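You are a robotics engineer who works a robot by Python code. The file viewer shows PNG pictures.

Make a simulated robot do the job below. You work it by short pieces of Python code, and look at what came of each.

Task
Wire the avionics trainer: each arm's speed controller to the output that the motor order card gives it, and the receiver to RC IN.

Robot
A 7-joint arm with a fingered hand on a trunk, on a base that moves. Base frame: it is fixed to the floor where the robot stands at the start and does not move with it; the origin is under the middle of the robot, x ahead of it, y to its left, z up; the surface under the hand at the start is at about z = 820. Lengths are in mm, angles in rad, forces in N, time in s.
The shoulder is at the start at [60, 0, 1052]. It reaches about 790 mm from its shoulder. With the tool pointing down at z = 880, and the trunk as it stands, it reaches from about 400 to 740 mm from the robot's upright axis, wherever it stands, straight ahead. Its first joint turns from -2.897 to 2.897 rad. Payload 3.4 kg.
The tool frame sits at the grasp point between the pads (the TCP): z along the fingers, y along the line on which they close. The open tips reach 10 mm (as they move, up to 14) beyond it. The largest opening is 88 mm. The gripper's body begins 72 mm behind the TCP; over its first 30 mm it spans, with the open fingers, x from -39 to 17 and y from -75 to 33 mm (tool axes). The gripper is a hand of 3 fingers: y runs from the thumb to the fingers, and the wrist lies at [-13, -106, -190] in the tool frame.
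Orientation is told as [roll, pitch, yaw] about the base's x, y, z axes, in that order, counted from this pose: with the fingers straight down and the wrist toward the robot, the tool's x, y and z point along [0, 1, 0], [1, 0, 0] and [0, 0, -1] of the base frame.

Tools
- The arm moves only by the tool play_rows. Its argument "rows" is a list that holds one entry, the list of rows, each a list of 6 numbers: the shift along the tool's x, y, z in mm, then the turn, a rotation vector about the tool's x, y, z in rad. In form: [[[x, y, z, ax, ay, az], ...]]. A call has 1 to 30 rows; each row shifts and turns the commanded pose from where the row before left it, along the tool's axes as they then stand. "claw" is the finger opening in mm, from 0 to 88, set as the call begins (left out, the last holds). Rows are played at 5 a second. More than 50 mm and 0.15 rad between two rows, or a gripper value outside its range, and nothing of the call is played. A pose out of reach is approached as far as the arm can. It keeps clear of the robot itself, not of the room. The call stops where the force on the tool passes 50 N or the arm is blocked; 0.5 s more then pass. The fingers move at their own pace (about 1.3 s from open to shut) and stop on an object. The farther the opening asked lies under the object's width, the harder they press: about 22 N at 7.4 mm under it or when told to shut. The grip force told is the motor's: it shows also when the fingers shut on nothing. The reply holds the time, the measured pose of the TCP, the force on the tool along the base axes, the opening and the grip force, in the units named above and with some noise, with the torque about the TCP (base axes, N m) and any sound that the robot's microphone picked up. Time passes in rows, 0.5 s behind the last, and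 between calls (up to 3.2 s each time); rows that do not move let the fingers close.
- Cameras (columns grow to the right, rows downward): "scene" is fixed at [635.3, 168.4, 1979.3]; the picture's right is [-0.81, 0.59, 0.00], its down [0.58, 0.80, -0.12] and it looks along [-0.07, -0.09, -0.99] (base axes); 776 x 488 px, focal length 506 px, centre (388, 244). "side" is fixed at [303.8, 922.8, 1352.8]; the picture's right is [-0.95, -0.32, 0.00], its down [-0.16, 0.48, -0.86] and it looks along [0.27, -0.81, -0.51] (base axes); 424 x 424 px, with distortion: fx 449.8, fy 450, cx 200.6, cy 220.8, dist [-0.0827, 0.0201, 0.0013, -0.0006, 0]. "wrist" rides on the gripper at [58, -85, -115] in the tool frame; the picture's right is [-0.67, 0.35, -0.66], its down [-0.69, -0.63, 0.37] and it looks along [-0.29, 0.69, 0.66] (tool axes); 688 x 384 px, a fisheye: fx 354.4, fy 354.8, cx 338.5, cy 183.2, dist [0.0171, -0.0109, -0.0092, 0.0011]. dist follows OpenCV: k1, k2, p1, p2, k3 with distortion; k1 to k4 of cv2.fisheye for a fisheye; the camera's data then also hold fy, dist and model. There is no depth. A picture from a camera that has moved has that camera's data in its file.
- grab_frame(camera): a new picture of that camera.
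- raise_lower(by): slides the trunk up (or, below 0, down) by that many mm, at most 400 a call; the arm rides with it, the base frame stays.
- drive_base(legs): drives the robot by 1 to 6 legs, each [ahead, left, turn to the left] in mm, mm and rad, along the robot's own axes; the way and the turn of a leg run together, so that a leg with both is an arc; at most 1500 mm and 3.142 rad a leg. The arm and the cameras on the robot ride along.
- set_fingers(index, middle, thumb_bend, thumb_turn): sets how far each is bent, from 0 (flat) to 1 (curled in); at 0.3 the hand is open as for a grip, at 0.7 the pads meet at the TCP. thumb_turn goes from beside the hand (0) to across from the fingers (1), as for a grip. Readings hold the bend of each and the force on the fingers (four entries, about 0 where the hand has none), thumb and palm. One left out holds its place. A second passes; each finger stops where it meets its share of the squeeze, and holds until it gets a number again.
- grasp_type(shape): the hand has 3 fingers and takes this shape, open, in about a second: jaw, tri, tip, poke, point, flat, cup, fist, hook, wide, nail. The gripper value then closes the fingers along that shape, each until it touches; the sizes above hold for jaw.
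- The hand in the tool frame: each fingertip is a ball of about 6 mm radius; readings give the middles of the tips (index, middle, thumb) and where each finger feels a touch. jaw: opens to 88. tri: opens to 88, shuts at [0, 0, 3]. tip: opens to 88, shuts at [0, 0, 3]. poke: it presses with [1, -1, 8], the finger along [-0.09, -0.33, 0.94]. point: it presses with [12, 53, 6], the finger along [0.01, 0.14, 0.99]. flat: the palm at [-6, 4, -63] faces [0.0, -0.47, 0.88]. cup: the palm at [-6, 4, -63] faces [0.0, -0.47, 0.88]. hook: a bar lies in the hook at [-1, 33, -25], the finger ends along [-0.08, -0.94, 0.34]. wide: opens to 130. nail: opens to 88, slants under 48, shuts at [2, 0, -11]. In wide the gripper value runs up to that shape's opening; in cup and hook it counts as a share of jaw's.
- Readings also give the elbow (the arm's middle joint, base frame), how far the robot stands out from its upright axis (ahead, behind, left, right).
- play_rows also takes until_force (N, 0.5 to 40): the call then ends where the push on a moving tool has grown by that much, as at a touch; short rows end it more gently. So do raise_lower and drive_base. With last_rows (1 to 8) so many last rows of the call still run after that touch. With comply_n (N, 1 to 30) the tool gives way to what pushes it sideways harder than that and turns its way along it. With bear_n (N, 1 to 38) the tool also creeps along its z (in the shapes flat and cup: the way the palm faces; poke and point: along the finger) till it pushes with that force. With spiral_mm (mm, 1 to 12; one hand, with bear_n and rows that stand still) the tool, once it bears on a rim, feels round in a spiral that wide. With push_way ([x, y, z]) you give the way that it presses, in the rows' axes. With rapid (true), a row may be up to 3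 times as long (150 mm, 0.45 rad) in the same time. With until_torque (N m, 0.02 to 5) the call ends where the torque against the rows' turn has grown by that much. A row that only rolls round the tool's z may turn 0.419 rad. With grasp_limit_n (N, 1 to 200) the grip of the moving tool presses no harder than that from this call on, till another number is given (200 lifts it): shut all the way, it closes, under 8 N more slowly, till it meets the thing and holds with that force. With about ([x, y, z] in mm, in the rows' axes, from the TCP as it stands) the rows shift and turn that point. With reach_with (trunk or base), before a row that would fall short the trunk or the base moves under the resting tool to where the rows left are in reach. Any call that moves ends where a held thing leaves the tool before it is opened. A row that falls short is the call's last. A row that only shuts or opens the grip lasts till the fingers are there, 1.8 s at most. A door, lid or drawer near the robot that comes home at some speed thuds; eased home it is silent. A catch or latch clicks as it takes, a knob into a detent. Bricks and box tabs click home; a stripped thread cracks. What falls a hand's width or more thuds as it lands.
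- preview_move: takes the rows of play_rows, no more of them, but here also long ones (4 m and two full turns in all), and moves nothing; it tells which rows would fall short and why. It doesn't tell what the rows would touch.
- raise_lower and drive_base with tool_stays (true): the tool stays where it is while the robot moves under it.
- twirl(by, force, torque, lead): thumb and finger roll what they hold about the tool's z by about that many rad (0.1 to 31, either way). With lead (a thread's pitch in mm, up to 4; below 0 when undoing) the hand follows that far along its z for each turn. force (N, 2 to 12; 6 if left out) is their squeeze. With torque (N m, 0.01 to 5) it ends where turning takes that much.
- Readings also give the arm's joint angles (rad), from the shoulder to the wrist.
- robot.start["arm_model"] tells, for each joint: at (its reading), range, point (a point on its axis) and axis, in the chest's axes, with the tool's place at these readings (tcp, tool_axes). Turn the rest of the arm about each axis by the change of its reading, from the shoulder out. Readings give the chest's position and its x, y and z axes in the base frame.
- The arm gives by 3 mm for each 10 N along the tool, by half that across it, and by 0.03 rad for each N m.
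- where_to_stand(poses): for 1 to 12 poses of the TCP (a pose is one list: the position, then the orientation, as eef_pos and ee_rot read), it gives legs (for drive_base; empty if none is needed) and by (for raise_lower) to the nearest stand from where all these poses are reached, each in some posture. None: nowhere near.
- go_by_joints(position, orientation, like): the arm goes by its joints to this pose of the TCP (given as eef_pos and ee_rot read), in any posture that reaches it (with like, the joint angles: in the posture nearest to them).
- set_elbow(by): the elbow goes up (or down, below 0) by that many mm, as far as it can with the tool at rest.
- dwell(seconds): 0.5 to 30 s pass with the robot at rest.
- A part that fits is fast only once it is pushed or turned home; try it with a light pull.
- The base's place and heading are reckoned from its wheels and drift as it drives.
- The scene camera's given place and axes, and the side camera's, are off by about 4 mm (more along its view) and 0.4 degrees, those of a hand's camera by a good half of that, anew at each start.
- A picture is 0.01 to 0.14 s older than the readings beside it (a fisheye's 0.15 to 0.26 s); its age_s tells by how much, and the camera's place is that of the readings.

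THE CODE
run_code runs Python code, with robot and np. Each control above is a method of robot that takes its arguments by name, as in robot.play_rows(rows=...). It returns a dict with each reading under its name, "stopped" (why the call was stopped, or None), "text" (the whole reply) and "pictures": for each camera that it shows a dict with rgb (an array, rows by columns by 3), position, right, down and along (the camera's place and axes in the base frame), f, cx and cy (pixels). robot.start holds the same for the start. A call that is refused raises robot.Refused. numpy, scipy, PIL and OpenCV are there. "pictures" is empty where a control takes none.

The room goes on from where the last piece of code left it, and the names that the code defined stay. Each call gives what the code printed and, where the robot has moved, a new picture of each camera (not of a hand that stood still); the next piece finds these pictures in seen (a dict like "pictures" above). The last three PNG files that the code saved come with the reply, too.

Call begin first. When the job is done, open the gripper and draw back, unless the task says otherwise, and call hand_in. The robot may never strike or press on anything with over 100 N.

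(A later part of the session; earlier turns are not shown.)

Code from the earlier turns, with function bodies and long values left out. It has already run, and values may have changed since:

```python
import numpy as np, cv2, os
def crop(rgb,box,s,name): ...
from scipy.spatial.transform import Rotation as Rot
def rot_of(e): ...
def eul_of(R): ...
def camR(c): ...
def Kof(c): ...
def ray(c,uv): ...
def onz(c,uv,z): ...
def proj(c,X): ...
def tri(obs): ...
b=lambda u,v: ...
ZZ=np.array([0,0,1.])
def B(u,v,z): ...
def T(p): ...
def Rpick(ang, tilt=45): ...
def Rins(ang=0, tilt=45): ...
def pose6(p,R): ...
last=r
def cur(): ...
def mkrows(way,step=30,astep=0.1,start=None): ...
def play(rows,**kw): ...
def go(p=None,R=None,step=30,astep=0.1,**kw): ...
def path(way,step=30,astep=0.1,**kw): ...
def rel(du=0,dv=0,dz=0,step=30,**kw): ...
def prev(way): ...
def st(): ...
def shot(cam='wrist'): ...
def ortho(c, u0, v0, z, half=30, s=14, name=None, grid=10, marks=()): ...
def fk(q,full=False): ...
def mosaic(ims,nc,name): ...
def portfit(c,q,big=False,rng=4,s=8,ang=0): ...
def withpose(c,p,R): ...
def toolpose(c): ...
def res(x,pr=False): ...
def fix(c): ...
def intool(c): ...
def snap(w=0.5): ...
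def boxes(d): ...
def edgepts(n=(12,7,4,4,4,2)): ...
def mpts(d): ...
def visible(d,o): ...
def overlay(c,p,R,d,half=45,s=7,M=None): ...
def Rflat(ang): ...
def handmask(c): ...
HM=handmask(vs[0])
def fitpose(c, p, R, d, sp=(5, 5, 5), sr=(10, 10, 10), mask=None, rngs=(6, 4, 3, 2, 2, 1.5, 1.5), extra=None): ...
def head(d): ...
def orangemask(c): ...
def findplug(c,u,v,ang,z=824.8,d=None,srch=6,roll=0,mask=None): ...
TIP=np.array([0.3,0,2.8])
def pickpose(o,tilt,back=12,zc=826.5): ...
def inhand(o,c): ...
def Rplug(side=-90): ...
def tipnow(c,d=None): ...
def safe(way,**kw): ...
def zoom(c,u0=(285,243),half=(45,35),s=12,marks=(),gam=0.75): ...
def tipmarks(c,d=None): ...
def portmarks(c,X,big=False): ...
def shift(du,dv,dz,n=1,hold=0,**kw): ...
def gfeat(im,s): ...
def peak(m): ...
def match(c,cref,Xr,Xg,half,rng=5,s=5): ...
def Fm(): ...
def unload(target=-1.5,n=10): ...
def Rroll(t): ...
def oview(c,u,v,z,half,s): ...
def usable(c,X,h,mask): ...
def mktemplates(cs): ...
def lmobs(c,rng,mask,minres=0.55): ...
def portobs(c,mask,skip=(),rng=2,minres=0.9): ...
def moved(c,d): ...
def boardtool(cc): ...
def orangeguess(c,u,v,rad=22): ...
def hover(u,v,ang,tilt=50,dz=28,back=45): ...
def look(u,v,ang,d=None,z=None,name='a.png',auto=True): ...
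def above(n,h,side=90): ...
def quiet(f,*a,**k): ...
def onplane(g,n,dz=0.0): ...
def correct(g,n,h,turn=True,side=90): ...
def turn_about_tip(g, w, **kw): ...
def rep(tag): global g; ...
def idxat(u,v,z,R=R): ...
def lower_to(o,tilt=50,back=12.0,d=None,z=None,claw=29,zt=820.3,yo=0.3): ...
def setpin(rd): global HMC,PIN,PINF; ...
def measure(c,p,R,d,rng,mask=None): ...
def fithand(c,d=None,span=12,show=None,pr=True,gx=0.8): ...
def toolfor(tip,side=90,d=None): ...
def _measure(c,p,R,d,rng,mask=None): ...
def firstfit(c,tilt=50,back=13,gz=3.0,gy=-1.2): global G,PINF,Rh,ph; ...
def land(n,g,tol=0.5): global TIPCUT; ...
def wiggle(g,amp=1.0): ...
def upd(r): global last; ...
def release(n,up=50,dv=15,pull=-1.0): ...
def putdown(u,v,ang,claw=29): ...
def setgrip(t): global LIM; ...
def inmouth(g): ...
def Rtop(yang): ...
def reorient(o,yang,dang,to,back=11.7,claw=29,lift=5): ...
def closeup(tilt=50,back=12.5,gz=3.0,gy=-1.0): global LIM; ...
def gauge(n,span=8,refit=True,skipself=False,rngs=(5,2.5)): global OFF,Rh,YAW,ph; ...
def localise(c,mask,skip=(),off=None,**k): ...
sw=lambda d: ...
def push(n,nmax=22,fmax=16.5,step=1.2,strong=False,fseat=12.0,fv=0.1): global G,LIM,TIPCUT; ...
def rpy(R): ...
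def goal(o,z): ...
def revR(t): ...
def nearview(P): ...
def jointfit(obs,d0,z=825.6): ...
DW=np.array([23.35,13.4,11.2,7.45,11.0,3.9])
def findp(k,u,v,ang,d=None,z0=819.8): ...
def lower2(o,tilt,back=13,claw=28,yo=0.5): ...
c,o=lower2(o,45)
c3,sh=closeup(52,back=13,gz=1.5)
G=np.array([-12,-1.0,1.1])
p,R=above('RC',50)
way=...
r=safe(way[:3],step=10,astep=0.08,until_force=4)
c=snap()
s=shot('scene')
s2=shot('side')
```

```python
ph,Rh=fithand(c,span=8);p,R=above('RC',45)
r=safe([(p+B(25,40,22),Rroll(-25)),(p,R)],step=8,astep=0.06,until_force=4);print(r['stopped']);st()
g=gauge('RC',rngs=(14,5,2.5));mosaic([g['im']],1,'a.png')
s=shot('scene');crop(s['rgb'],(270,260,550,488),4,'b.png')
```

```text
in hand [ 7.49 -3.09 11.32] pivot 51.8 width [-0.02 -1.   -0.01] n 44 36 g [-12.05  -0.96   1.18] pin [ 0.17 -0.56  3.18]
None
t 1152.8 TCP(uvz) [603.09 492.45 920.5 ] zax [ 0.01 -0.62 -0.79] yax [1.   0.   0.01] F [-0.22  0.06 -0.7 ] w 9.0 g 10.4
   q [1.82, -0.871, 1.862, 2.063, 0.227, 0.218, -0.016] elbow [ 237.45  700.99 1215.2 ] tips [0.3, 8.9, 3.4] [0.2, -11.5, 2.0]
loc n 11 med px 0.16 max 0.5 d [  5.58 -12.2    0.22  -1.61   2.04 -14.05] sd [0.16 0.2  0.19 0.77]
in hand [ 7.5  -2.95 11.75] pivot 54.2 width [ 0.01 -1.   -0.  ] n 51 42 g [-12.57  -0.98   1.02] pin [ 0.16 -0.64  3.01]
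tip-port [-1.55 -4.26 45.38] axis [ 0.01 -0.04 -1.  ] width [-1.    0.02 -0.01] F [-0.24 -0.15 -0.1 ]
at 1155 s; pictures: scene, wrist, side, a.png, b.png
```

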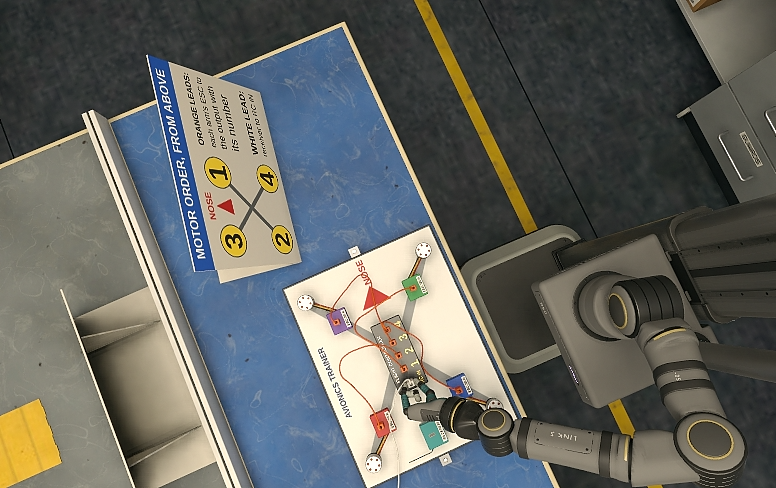

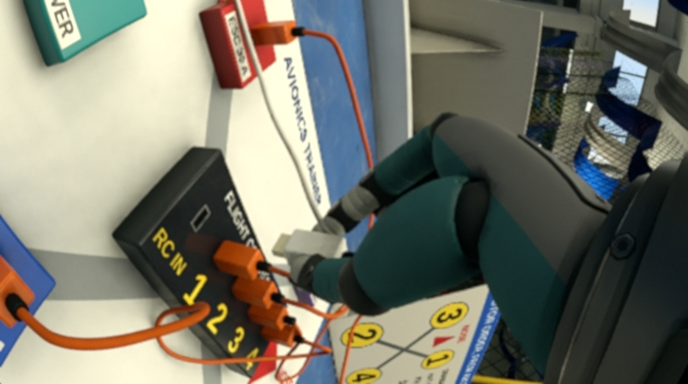

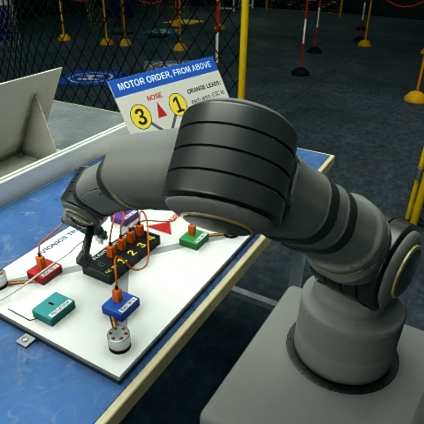

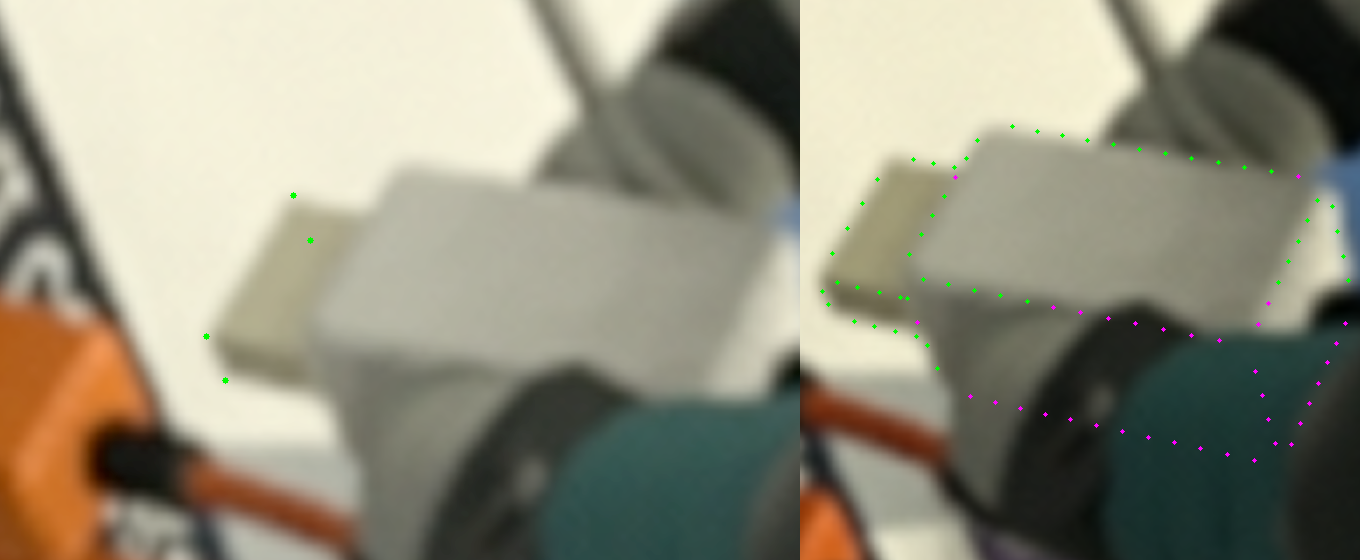

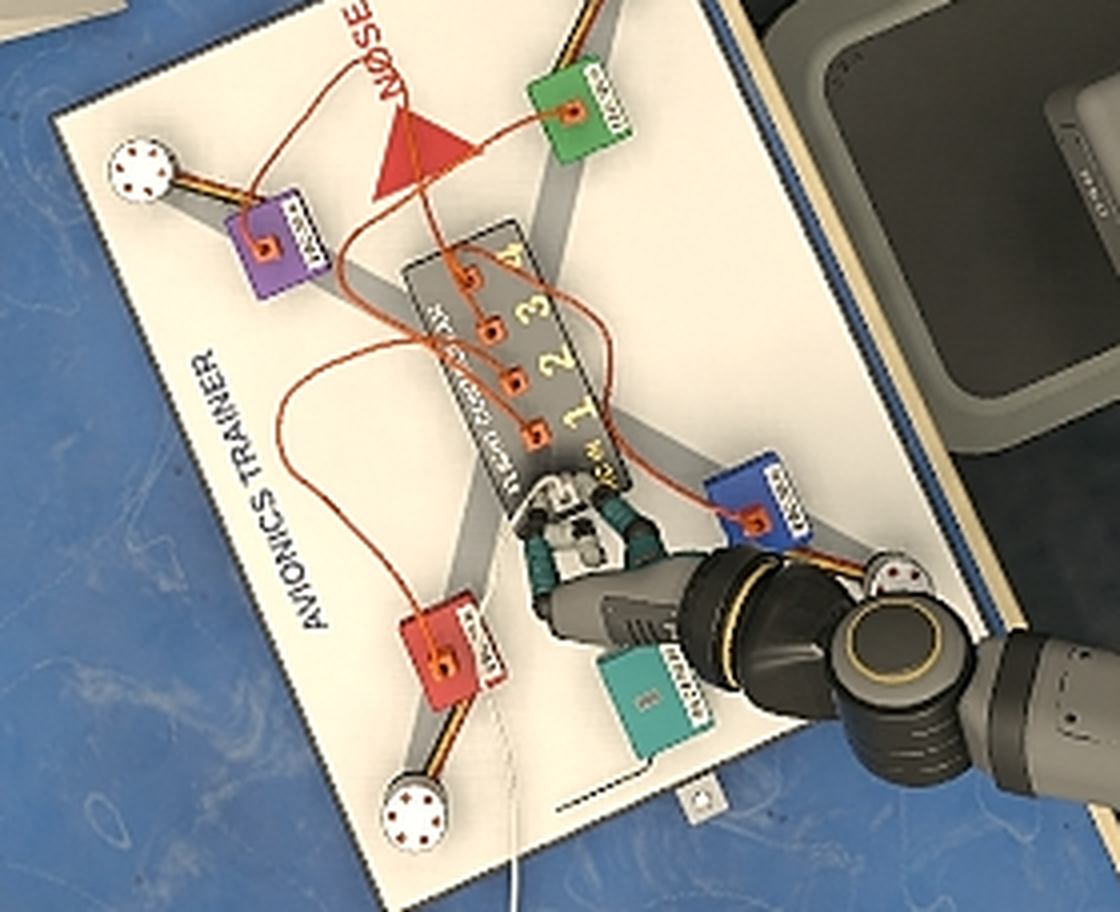

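```python
correct(g,'RC',14);g=gauge('RC');im=g['im'];correct(g,'RC',4);g=gauge('RC',4);st();mosaic([im,g['im']],1,'a.png')
```

```text
loc n 8 med px 0.16 max 0.6 d [  5.82 -12.4    0.14  -1.37   0.93 -14.18] sd [0.15 0.2  0.18 0.84]
in hand [ 7.61 -3.02 11.81] pivot 54.5 width [ 0.01 -1.    0.  ] n 48 38 g [-12.63  -0.96   1.15] pin [ 0.39 -0.83  2.9 ]
tip-port [ 1.48  0.18 13.06] axis [ 0.01 -0.01 -1.  ] width [-1.    0.01 -0.01] F [ 0.29  0.31 -0.16]
loc n 6 med px 0.14 max 0.6 d [  5.98 -11.88   0.54  -0.46   0.16 -13.31] sd [0.18 0.22 0.19 1.05]
in hand [ 7.5  -2.88 11.75] pivot 55.0 width [ 0.01 -1.    0.01] n 50 37 g [-12.57  -0.81   1.19] pin [ 0.45 -0.9   2.8 ]
tip-port [-1.44 -1.14  4.6 ] axis [ 0.   -0.01 -1.  ] width [-1.   -0.01 -0.  ] F [ 0.32 -0.11 -0.3 ]
t 1162.3 TCP(uvz) [601.54 493.96 879.4 ] zax [ 0.01 -0.58 -0.81] yax [ 1.    0.02 -0.01] F [ 0.32 -0.11 -0.3 ] w 9.0 g 9.7
   q [1.932, -0.871, 2.004, 2.063, 0.251, 0.129, -0.021] elbow [ 256.47  694.19 1214.2 ] tips [0.3, 8.9, 3.4] [1.3, -12.2, 1.7]
at 1162 s; pictures: scene, wrist, side, a.png
```

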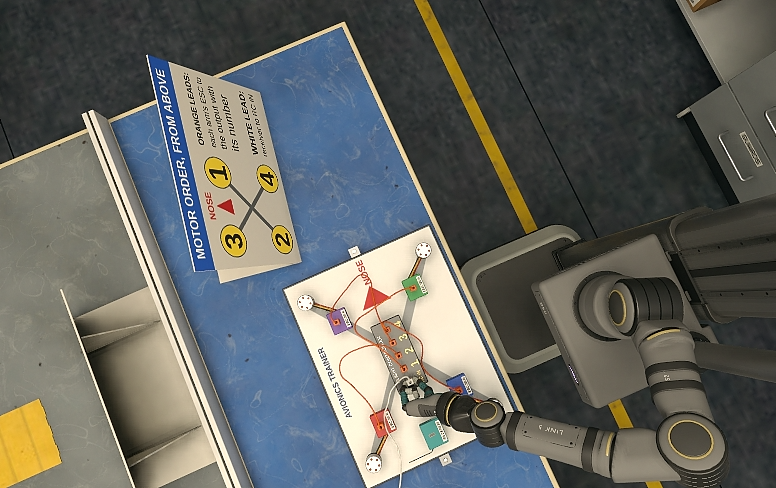

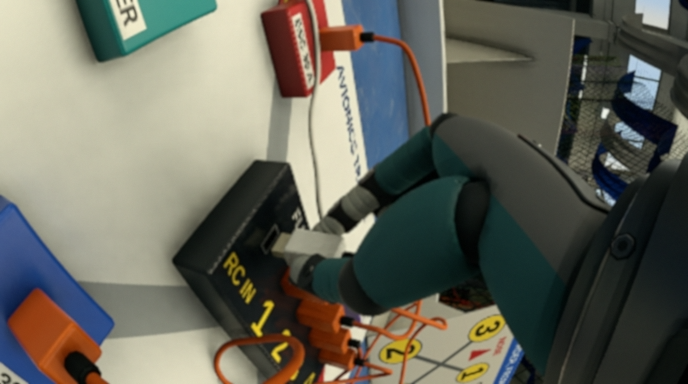

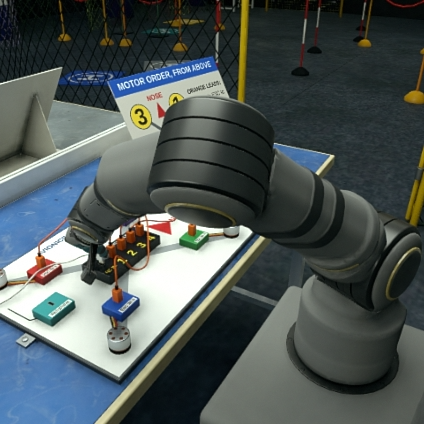

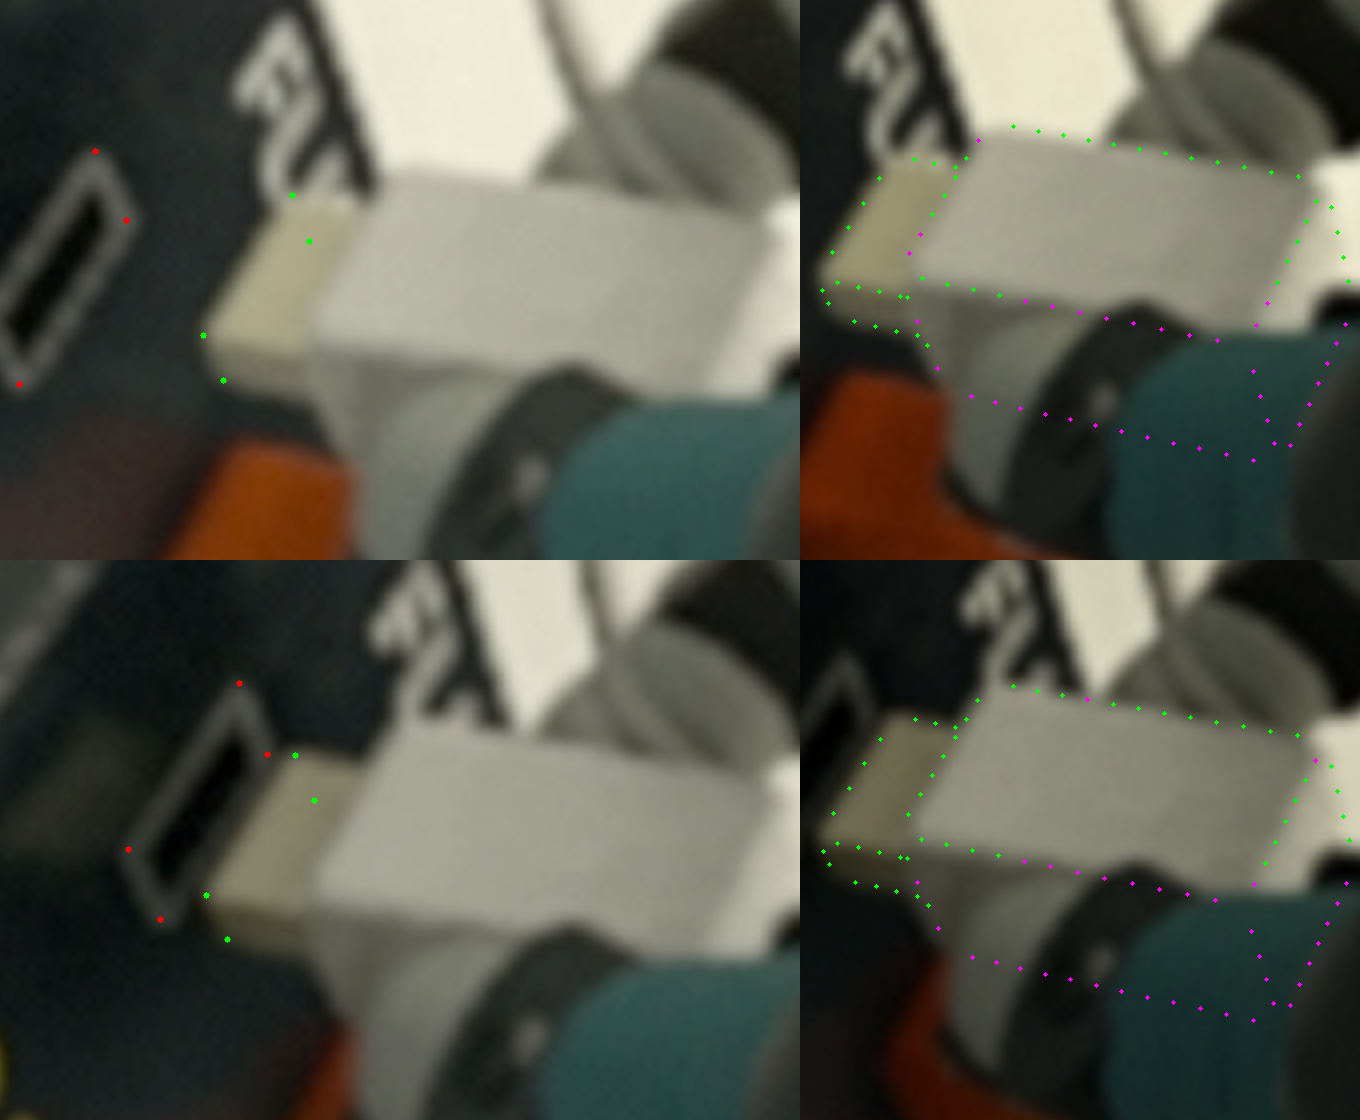

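```python
g=land('RC',g);st()
if np.hypot(*g['e'][:2])<1.6 and g['e'][2]<-0.25: ok=push('RC');print(ok);st()
```

```text
tip [ 0.9  -0.11  1.14] axis [ 0.01 -0.02]
  tip [ 0.59 -0.06  0.91] axis [ 0.02 -0.02]
loc n 6 med px 0.13 max 0.5 d [  5.07 -12.21  -0.95  -0.68   1.52 -12.89] sd [0.16 0.2  0.19 0.98]
in hand [ 7.36 -3.48 11.22] pivot 55.1 width [-0.   -1.   -0.01] n 42 38 g [-12.33  -0.94   1.02] pin [ 0.34 -1.16  2.57]
tip-port [ 0.44  0.34 -0.5 ] axis [-0.02 -0.01 -1.  ] width [-1.   -0.01  0.02] F [-0.16  0.1   1.26]
pinch [ 1.67  1.59 19.46]
t 1167.0 TCP(uvz) [605.07 495.63 875.4 ] zax [ 0.01 -0.58 -0.81] yax [ 1.    0.02 -0.01] F [-0.16  0.1   1.26] w 8.6 g 9.2
   q [1.944, -0.888, 2.021, 2.053, 0.26, 0.124, -0.014] elbow [ 256.96  699.1  1206.5 ] tips [0.5, 9.3, 2.9] [-0.3, -12.6, 2.2]
0 F [-0.1   0.06  3.14] tip [ 0.46 -0.05 -0.69] axis [-0.   -0.05] gx -12.0 grip 9.6 
1 F [-0.55  0.09  5.3 ] tip [ 0.42 -0.15 -0.89] axis [-0.  0.] gx -11.9 grip 9.9 
  rocked [ 0.9  -0.1   3.83]
2 F [ 0.36 -0.24  5.17] tip [ 0.18 -0.52 -1.81] axis [-0.01 -0.06] gx -11.6 grip 10.0 
  rocked [0.53 0.32 3.25]
3 F [-0.23  0.04  5.33] tip [-0.   -0.85 -2.21] axis [-0.01  0.02] gx -11.3 grip 10.0 
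4 F [-0.42  0.7   5.95] tip [-0.15  0.05 -2.6 ] axis [0.01 0.07] gx -11.3 grip 10.0 
5 F [1.05 0.37 9.77] tip [-0.37  0.51 -3.19] axis [-0.   0.1] gx -10.9 grip 18.1 
6 F [-0.17  0.41  7.54] tip [ 0.25 -0.33 -5.62] axis [0.01 0.03] gx -10.9 grip 18.2 [(1185.7, 'snap')]
7 F [-1.22  0.54  7.25] tip [-0.05 -0.09 -6.24] axis [ 0.   -0.01] gx -10.8 grip 18.4 [(1185.7, 'snap')]
8 F [-0.38  0.99  8.63] tip [ 0.11 -0.24 -6.34] axis [0.01 0.  ] gx -10.7 grip 18.6 [(1185.7, 'snap')]
9 F [-0.1   1.85 10.63] tip [ 0.08 -0.12 -6.39] axis [0.01 0.01] gx -10.4 grip 17.8 [(1185.7, 'snap')]
10 F [ 0.71  2.54 13.15] tip [ 0.03  0.02 -6.49] axis [0.02 0.02] gx -10.1 grip 17.6 [(1185.7, 'snap')]
True
t 1193.0 TCP(uvz) [603.91 494.36 866.1 ] zax [ 0.01 -0.58 -0.81] yax [ 1.    0.02 -0.  ] F [ 0.46  2.33 12.96] w 6.7 g 18.2
   q [1.958, -0.908, 2.042, 2.054, 0.271, 0.101, -0.007] elbow [ 261.35  699.63 1199.8 ] tips [1.2, 8.7, 3.0] [0.2, -11.4, 2.1]
at 1193 s; pictures: scene, wrist, side, a.png, c.png
```

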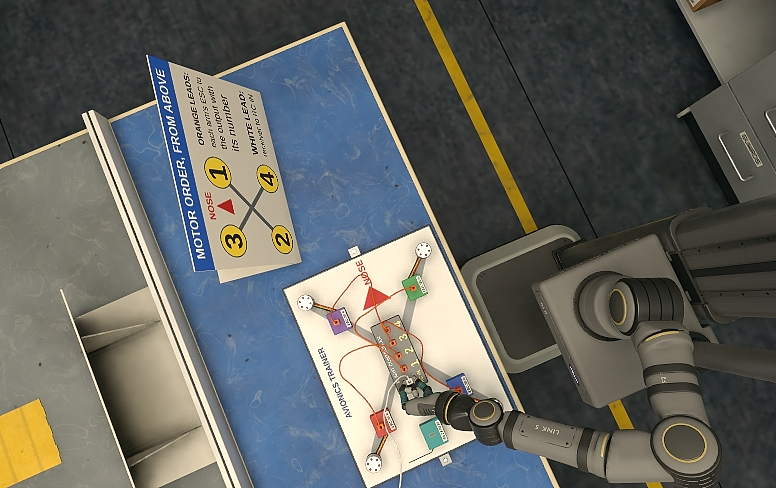

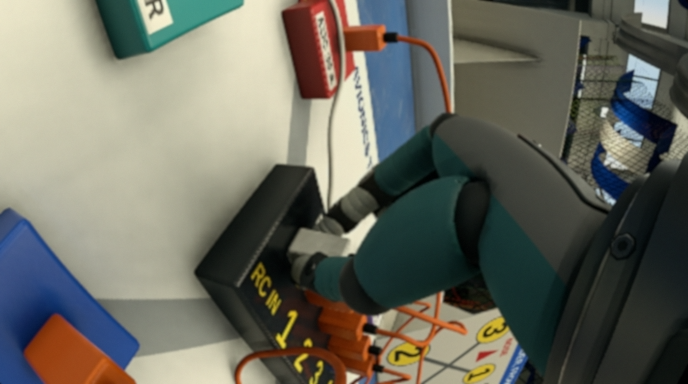

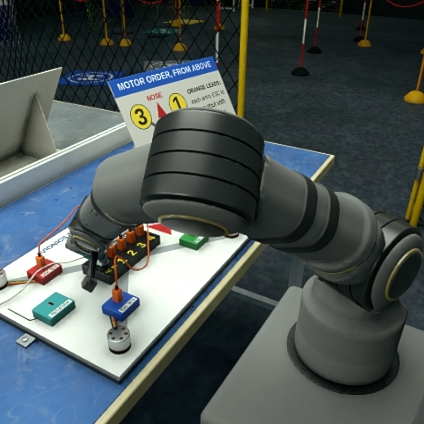

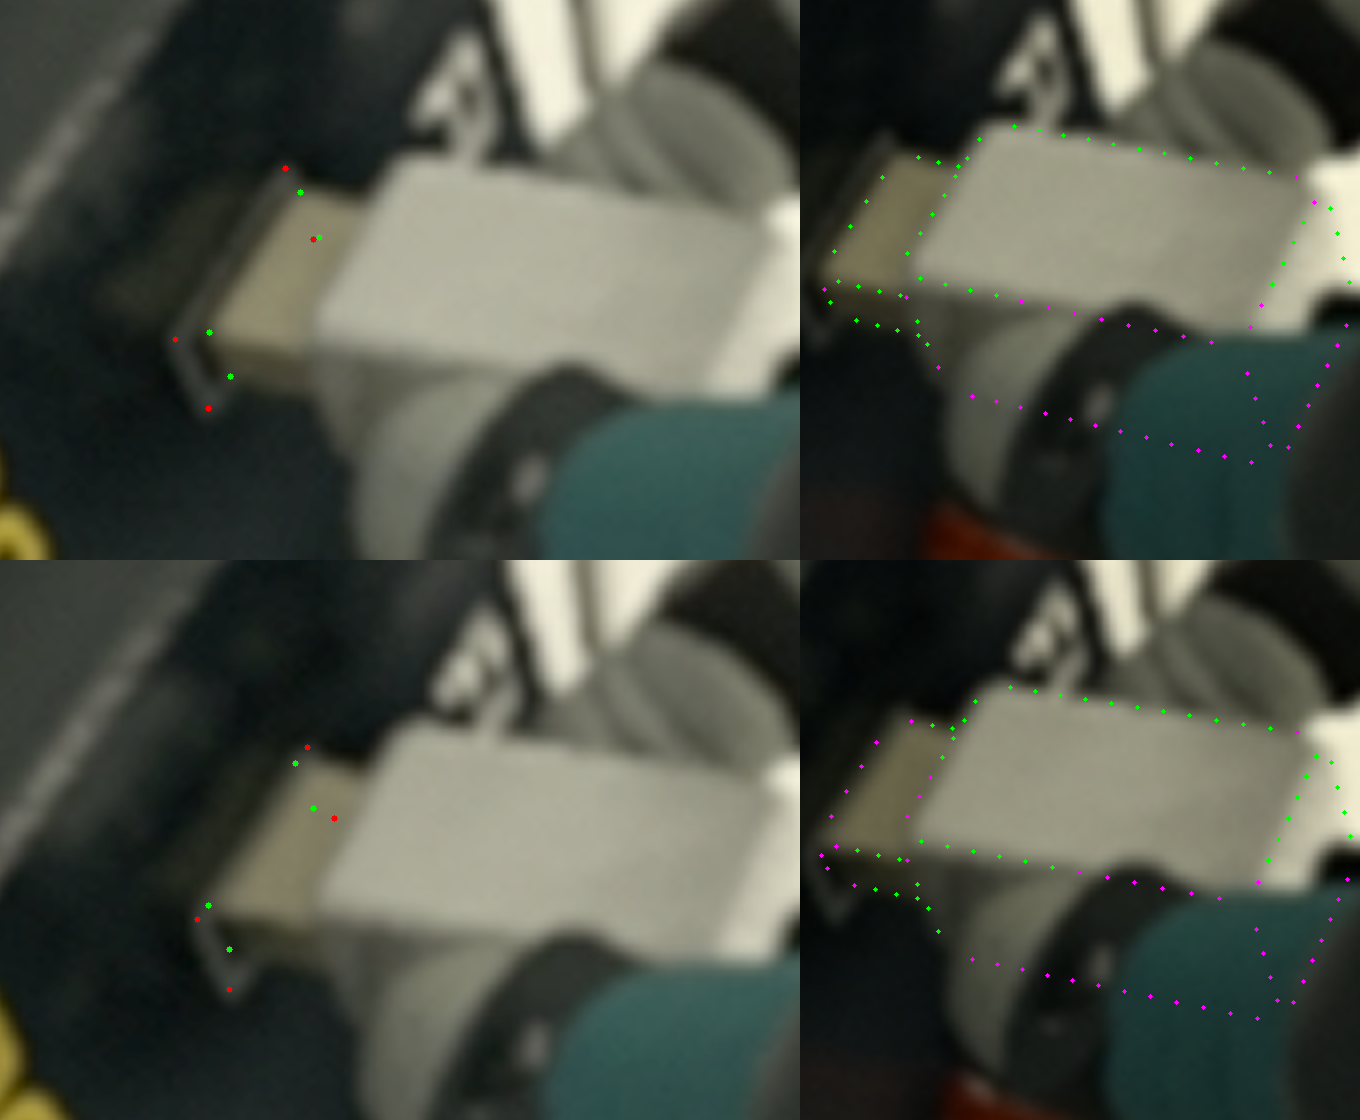

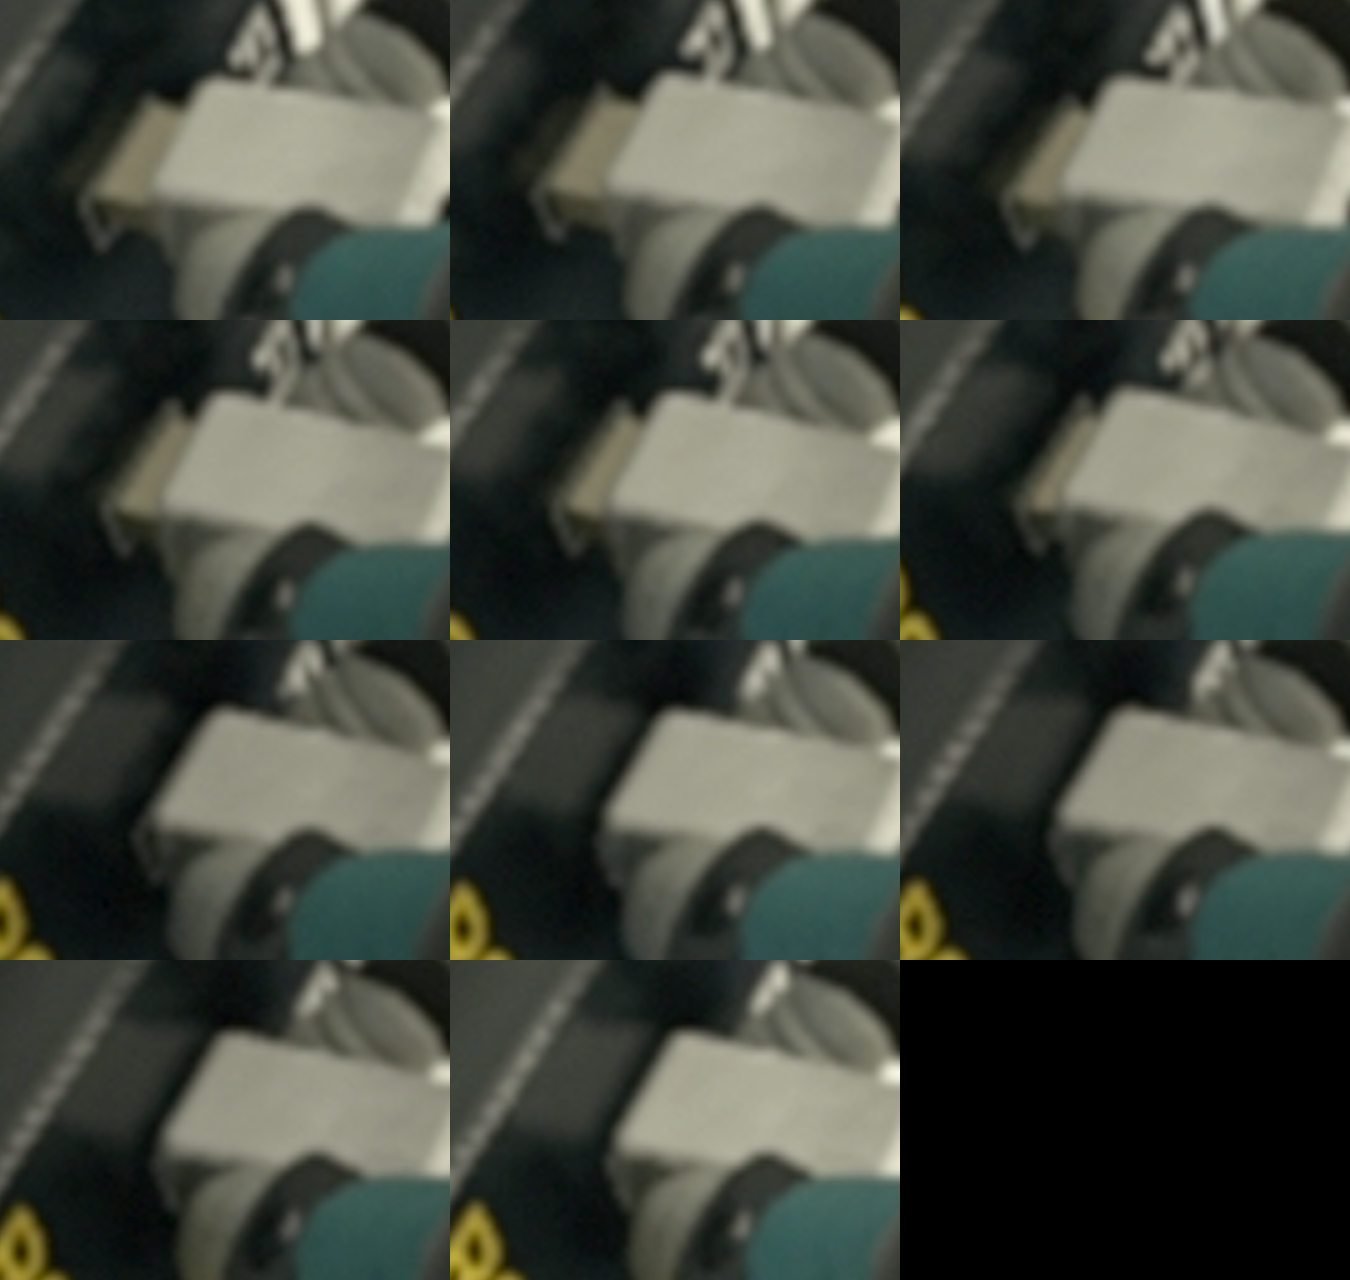

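```python
release('RC',up=25,dv=30);LIM=10
way=[(B(595,580,980),Rroll(-25)),(B(660,640,990),Rpick(80,15)),(B(690,680,940),Rpick(70,42))]
r=safe(way,step=15,astep=0.1,until_force=4);c=snap();st()
ortho(c,720,720,826,(90,90),5,'a.png',grid=20);s=shot('scene');crop(s['rgb'],(270,260,550,488),4,'c.png')
```

```text
pull [ 0.05  1.12 -0.96]
t 1199.9 TCP(uvz) [604.1  505.04 882.3 ] zax [ 0.   -0.58 -0.81] yax [ 1.    0.02 -0.01] F [-0.16  0.37  0.09] w 30.4 g 0.1
   q [1.901, -0.887, 1.99, 2.047, 0.26, 0.162, -0.005] elbow [ 251.45  696.19 1208.6 ] tips [-0.9, 19.8, 2.9] [0.7, -20.8, 2.3]
t 1212.2 TCP(uvz) [692.87 681.86 937.8 ] zax [ 0.23  0.63 -0.74] yax [ 0.94 -0.34  0.01] F [ 0.14 -0.67  0.48] w 30.4 g 0.1
   q [2.295, -0.667, 2.356, 1.841, 2.087, 0.48, -0.885] elbow [ 289.58  628.85 1242.2 ] tips [-0.9, 19.8, 2.9] [0.7, -20.8, 2.3]
at 1212 s; pictures: scene, wrist, side, b.png, a.png, c.png
```

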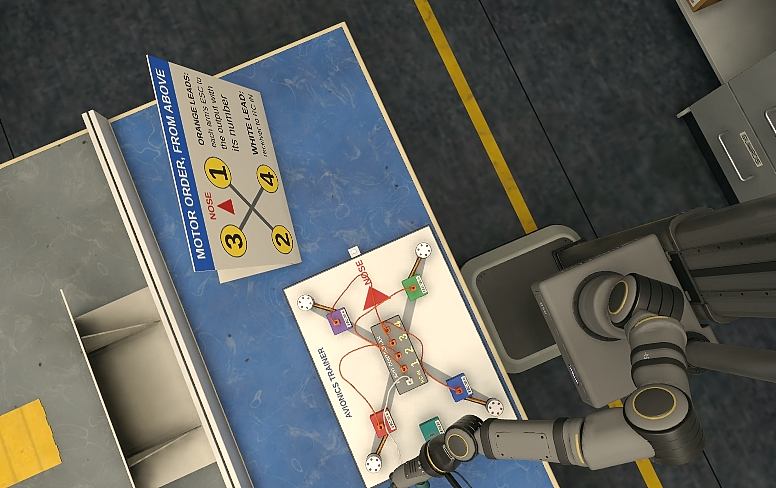

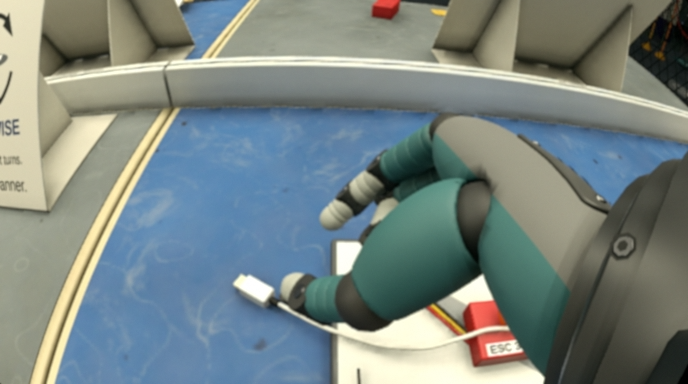

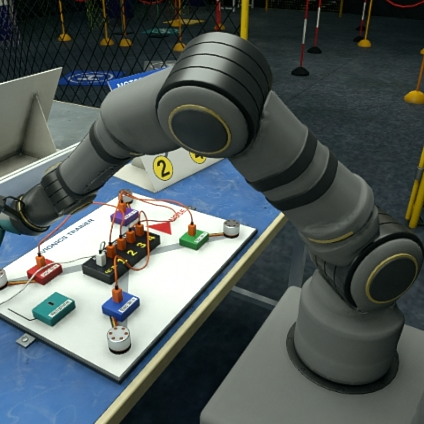

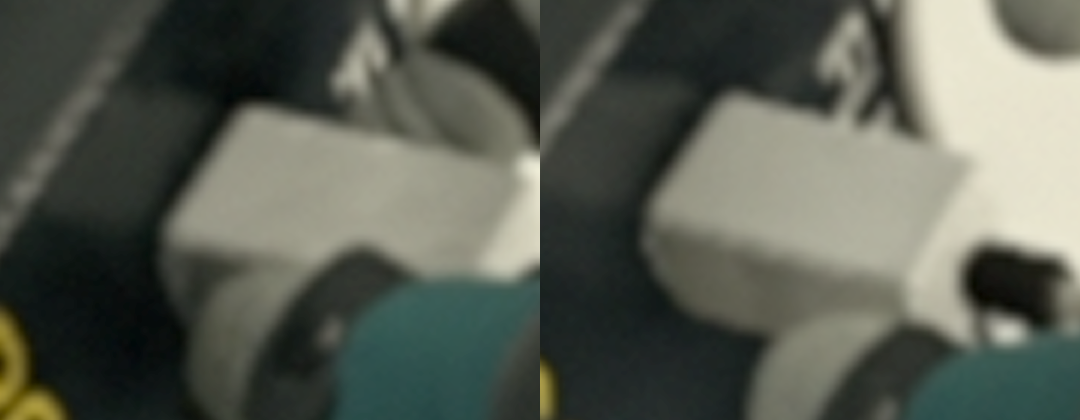

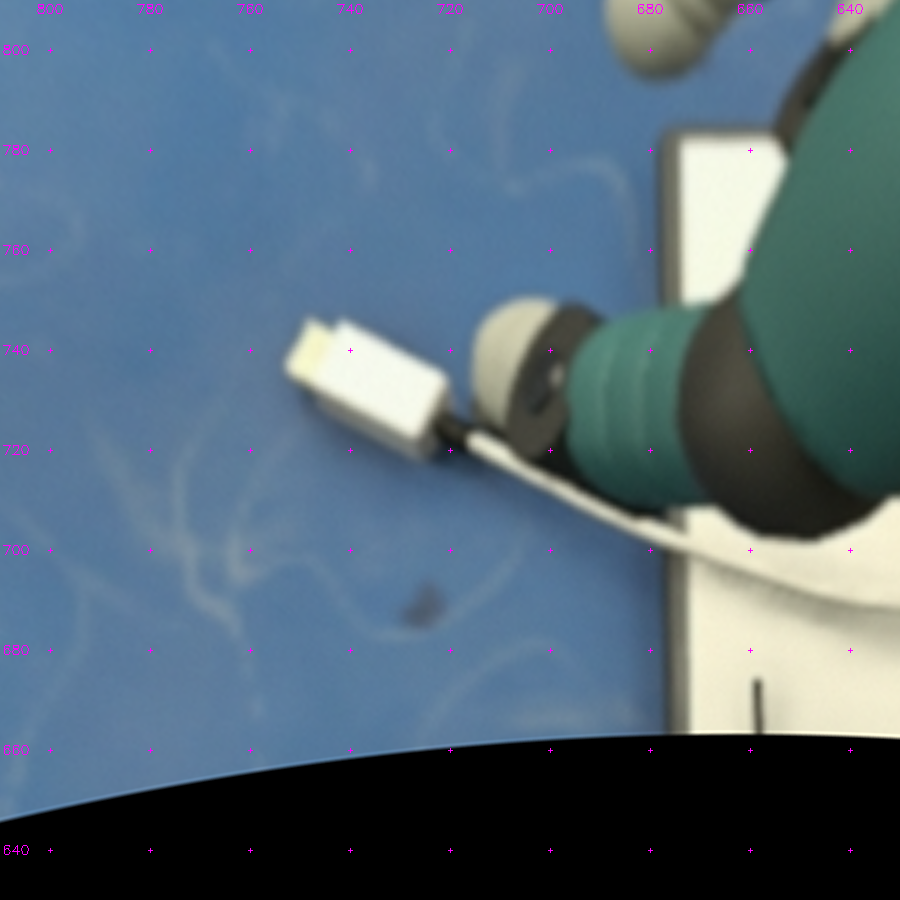

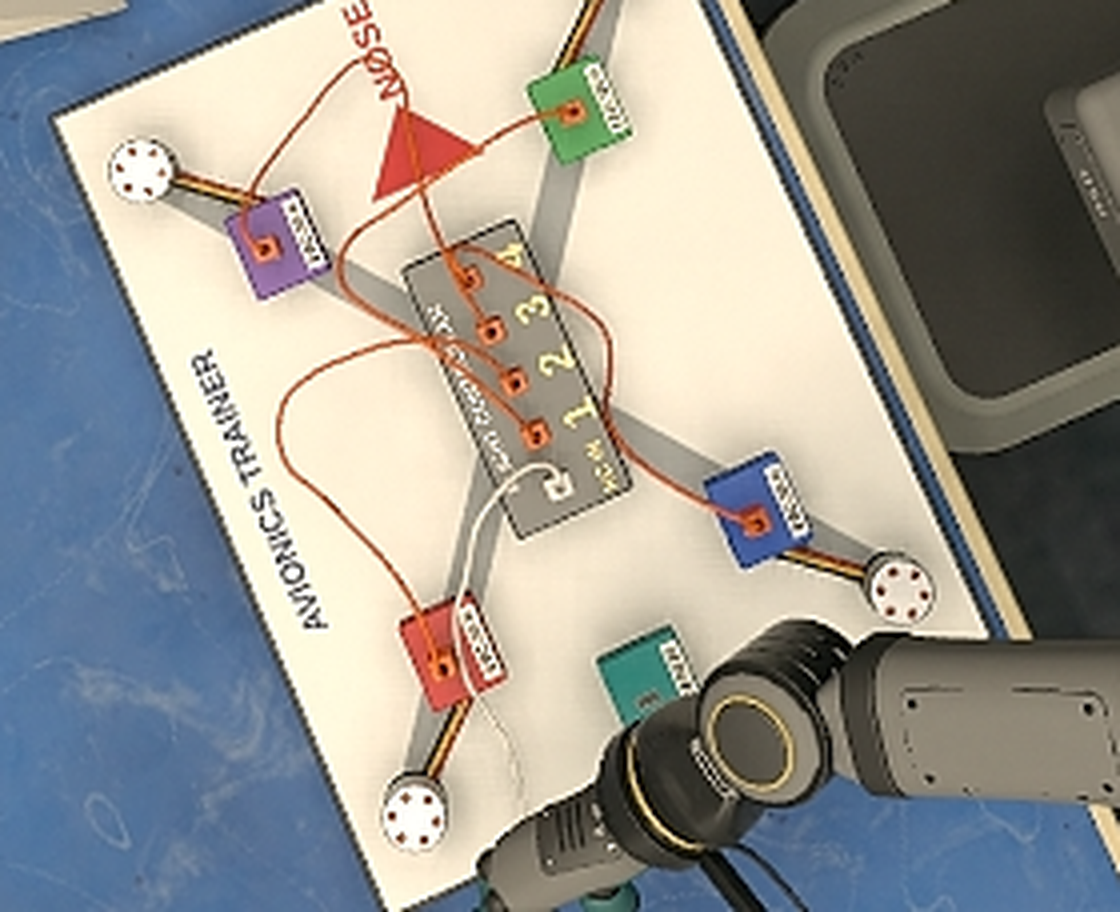

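```python
safe([hover(736,745,62,tilt=48,dz=42,back=45)],step=12,until_force=4);c=snap();o=findp(c,736,745,62);im=overlay(c,o[0],o[1],DW,M=o[2],s=6)
pitch=-np.degrees(np.arcsin(o[1][2,0]));tl=float(np.clip(50-pitch,43,49))
c,o=lower2(o,tl,back=13);mosaic([im,overlay(c,o[0],o[1],DW,M=o[2],s=6)],2,'b.png')
s2=shot('side');crop(s2['rgb'],(0,150,160,380),5,'c.png')
```

```text
front [736.96 743.26 825.42] head 62.3 pitch -0.3 47 45
front [737.33 742.75 825.64] head 60.6 pitch 1.6 51 47
residual [ 0.02 -1.67 -9.59]
STOPPED: stopped in row 10: the force on the tool changed by as much as was ask
t 1223.0 TCP(uvz) [729.4  728.37 828.9 ] zax [ 0.35  0.67 -0.66] yax [ 0.88 -0.47 -0.  ] F [ 0.06 -0.69  0.22] w 30.2 g 0.0
   q [2.154, -1.244, 2.234, 1.6, 2.697, 0.564, -0.812] elbow [ 315.22  706.88 1119.5 ] tips [-0.9, 19.8, 2.9] [0.0, -19.7, 1.9]
touch [None, None, [-4.0, -22.2, 8.9]] [0.1, 0.0, 0.0, 0.0, 1.1, 0.1]
at 1223 s; pictures: scene, wrist, side, b.png, c.png
```

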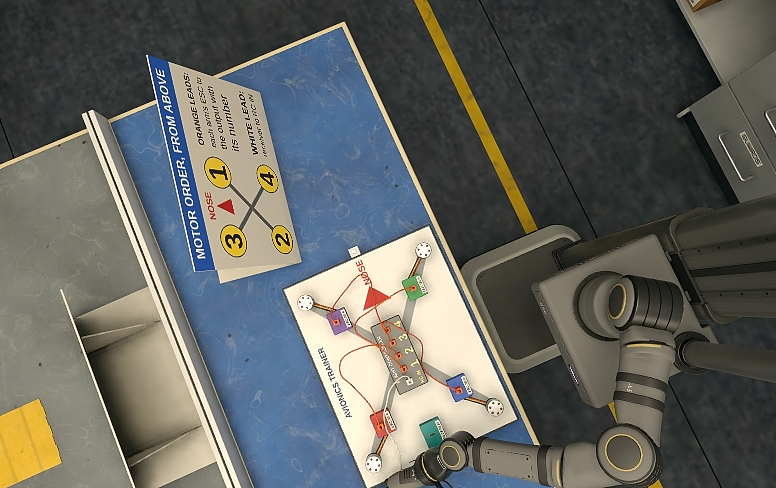

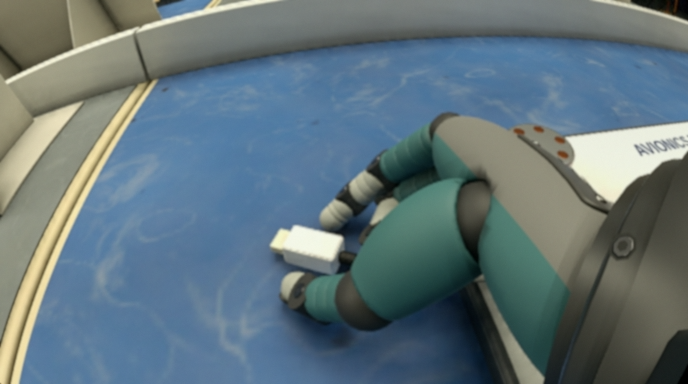

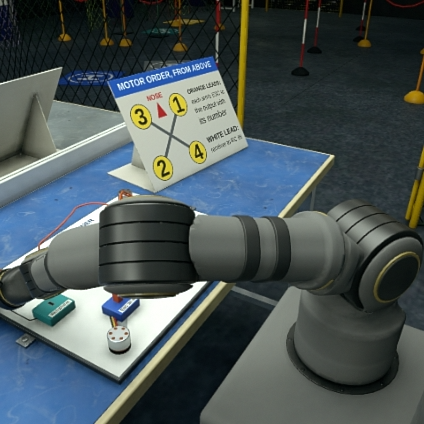

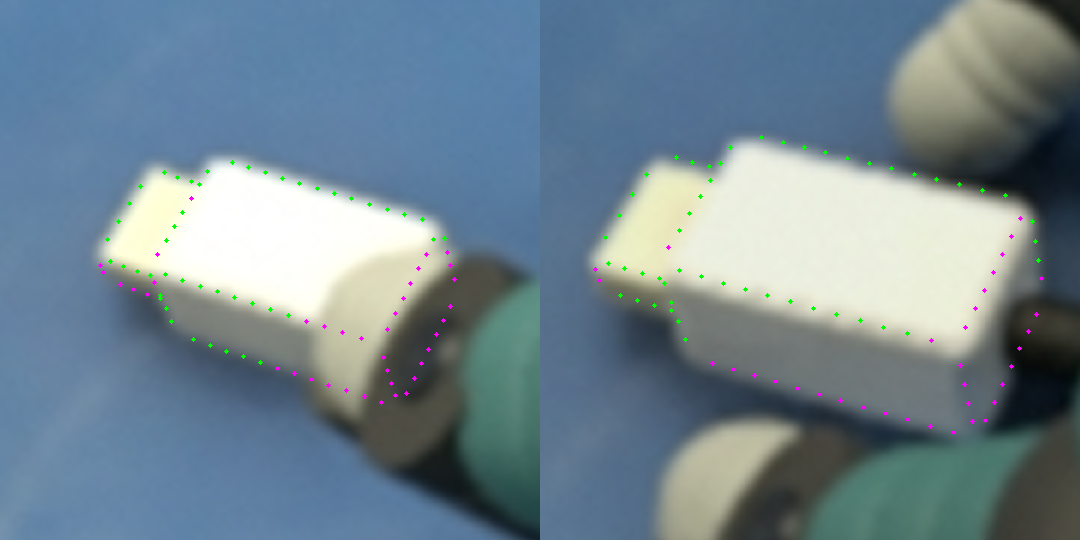

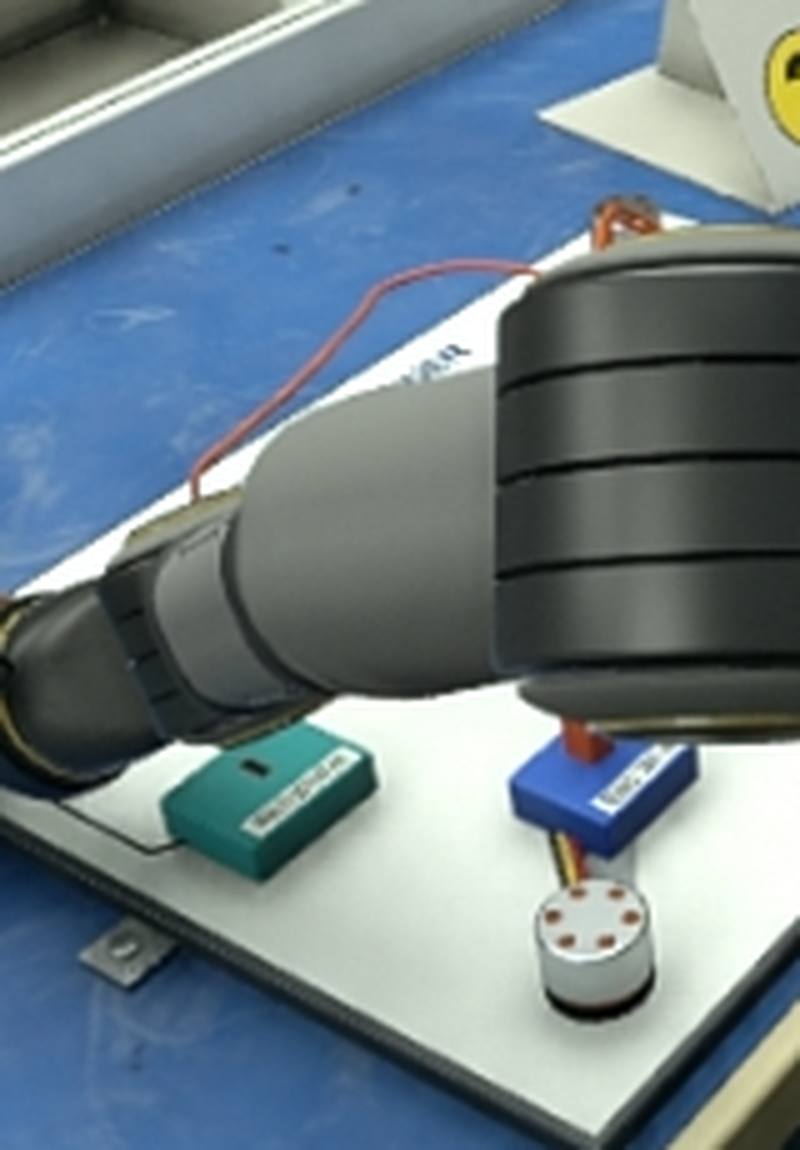

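```python
c3,sh=closeup(tl+1,back=14,gz=2.5);mosaic(sh,1,'a.png')
for gz in(1.5,2.5,3.5):
    G[2]=gz;fithand(c3,span=4)
```

```text
limit 22.0 grip 9.9
t 1228.0 TCP(uvz) [730.57 727.7  842.3 ] zax [ 0.35  0.67 -0.66] yax [ 0.88 -0.47 -0.  ] F [-0.18 -0.09 -0.44] w 11.7 g 9.9
   q [2.149, -1.206, 2.225, 1.616, 2.656, 0.557, -0.794] elbow [ 311.04  705.38 1127.5 ] tips [1.0, 10.8, 2.7] [-0.1, -11.3, 2.0]
touch [[0.1, 7.2, 2.8], None, [0.2, -6.7, 1.6]]
in hand [ 7.72 -2.05 12.76] pivot 54.3 width [-0.02 -1.   -0.03] n 48 34 g [-14.09  -0.32   1.91] pin [0.26 0.08 2.25]
in hand [ 7.97 -2.5  12.14] pivot 54.7 width [-0.02 -1.   -0.02] n 48 37 g [-13.75  -0.86   1.25] pin [0.26 0.08 2.25]
in hand [ 7.72 -2.05 12.76] pivot 54.3 width [-0.02 -1.   -0.03] n 48 34 g [-14.09  -0.32   1.92] pin [0.26 0.08 2.25]
in hand [ 7.46 -1.6  13.4 ] pivot 53.9 width [-0.03 -1.   -0.03] n 47 33 g [-14.43   0.21   2.59] pin [0.26 0.08 2.25]
at 1228 s; pictures: scene, wrist, side, a.png
```

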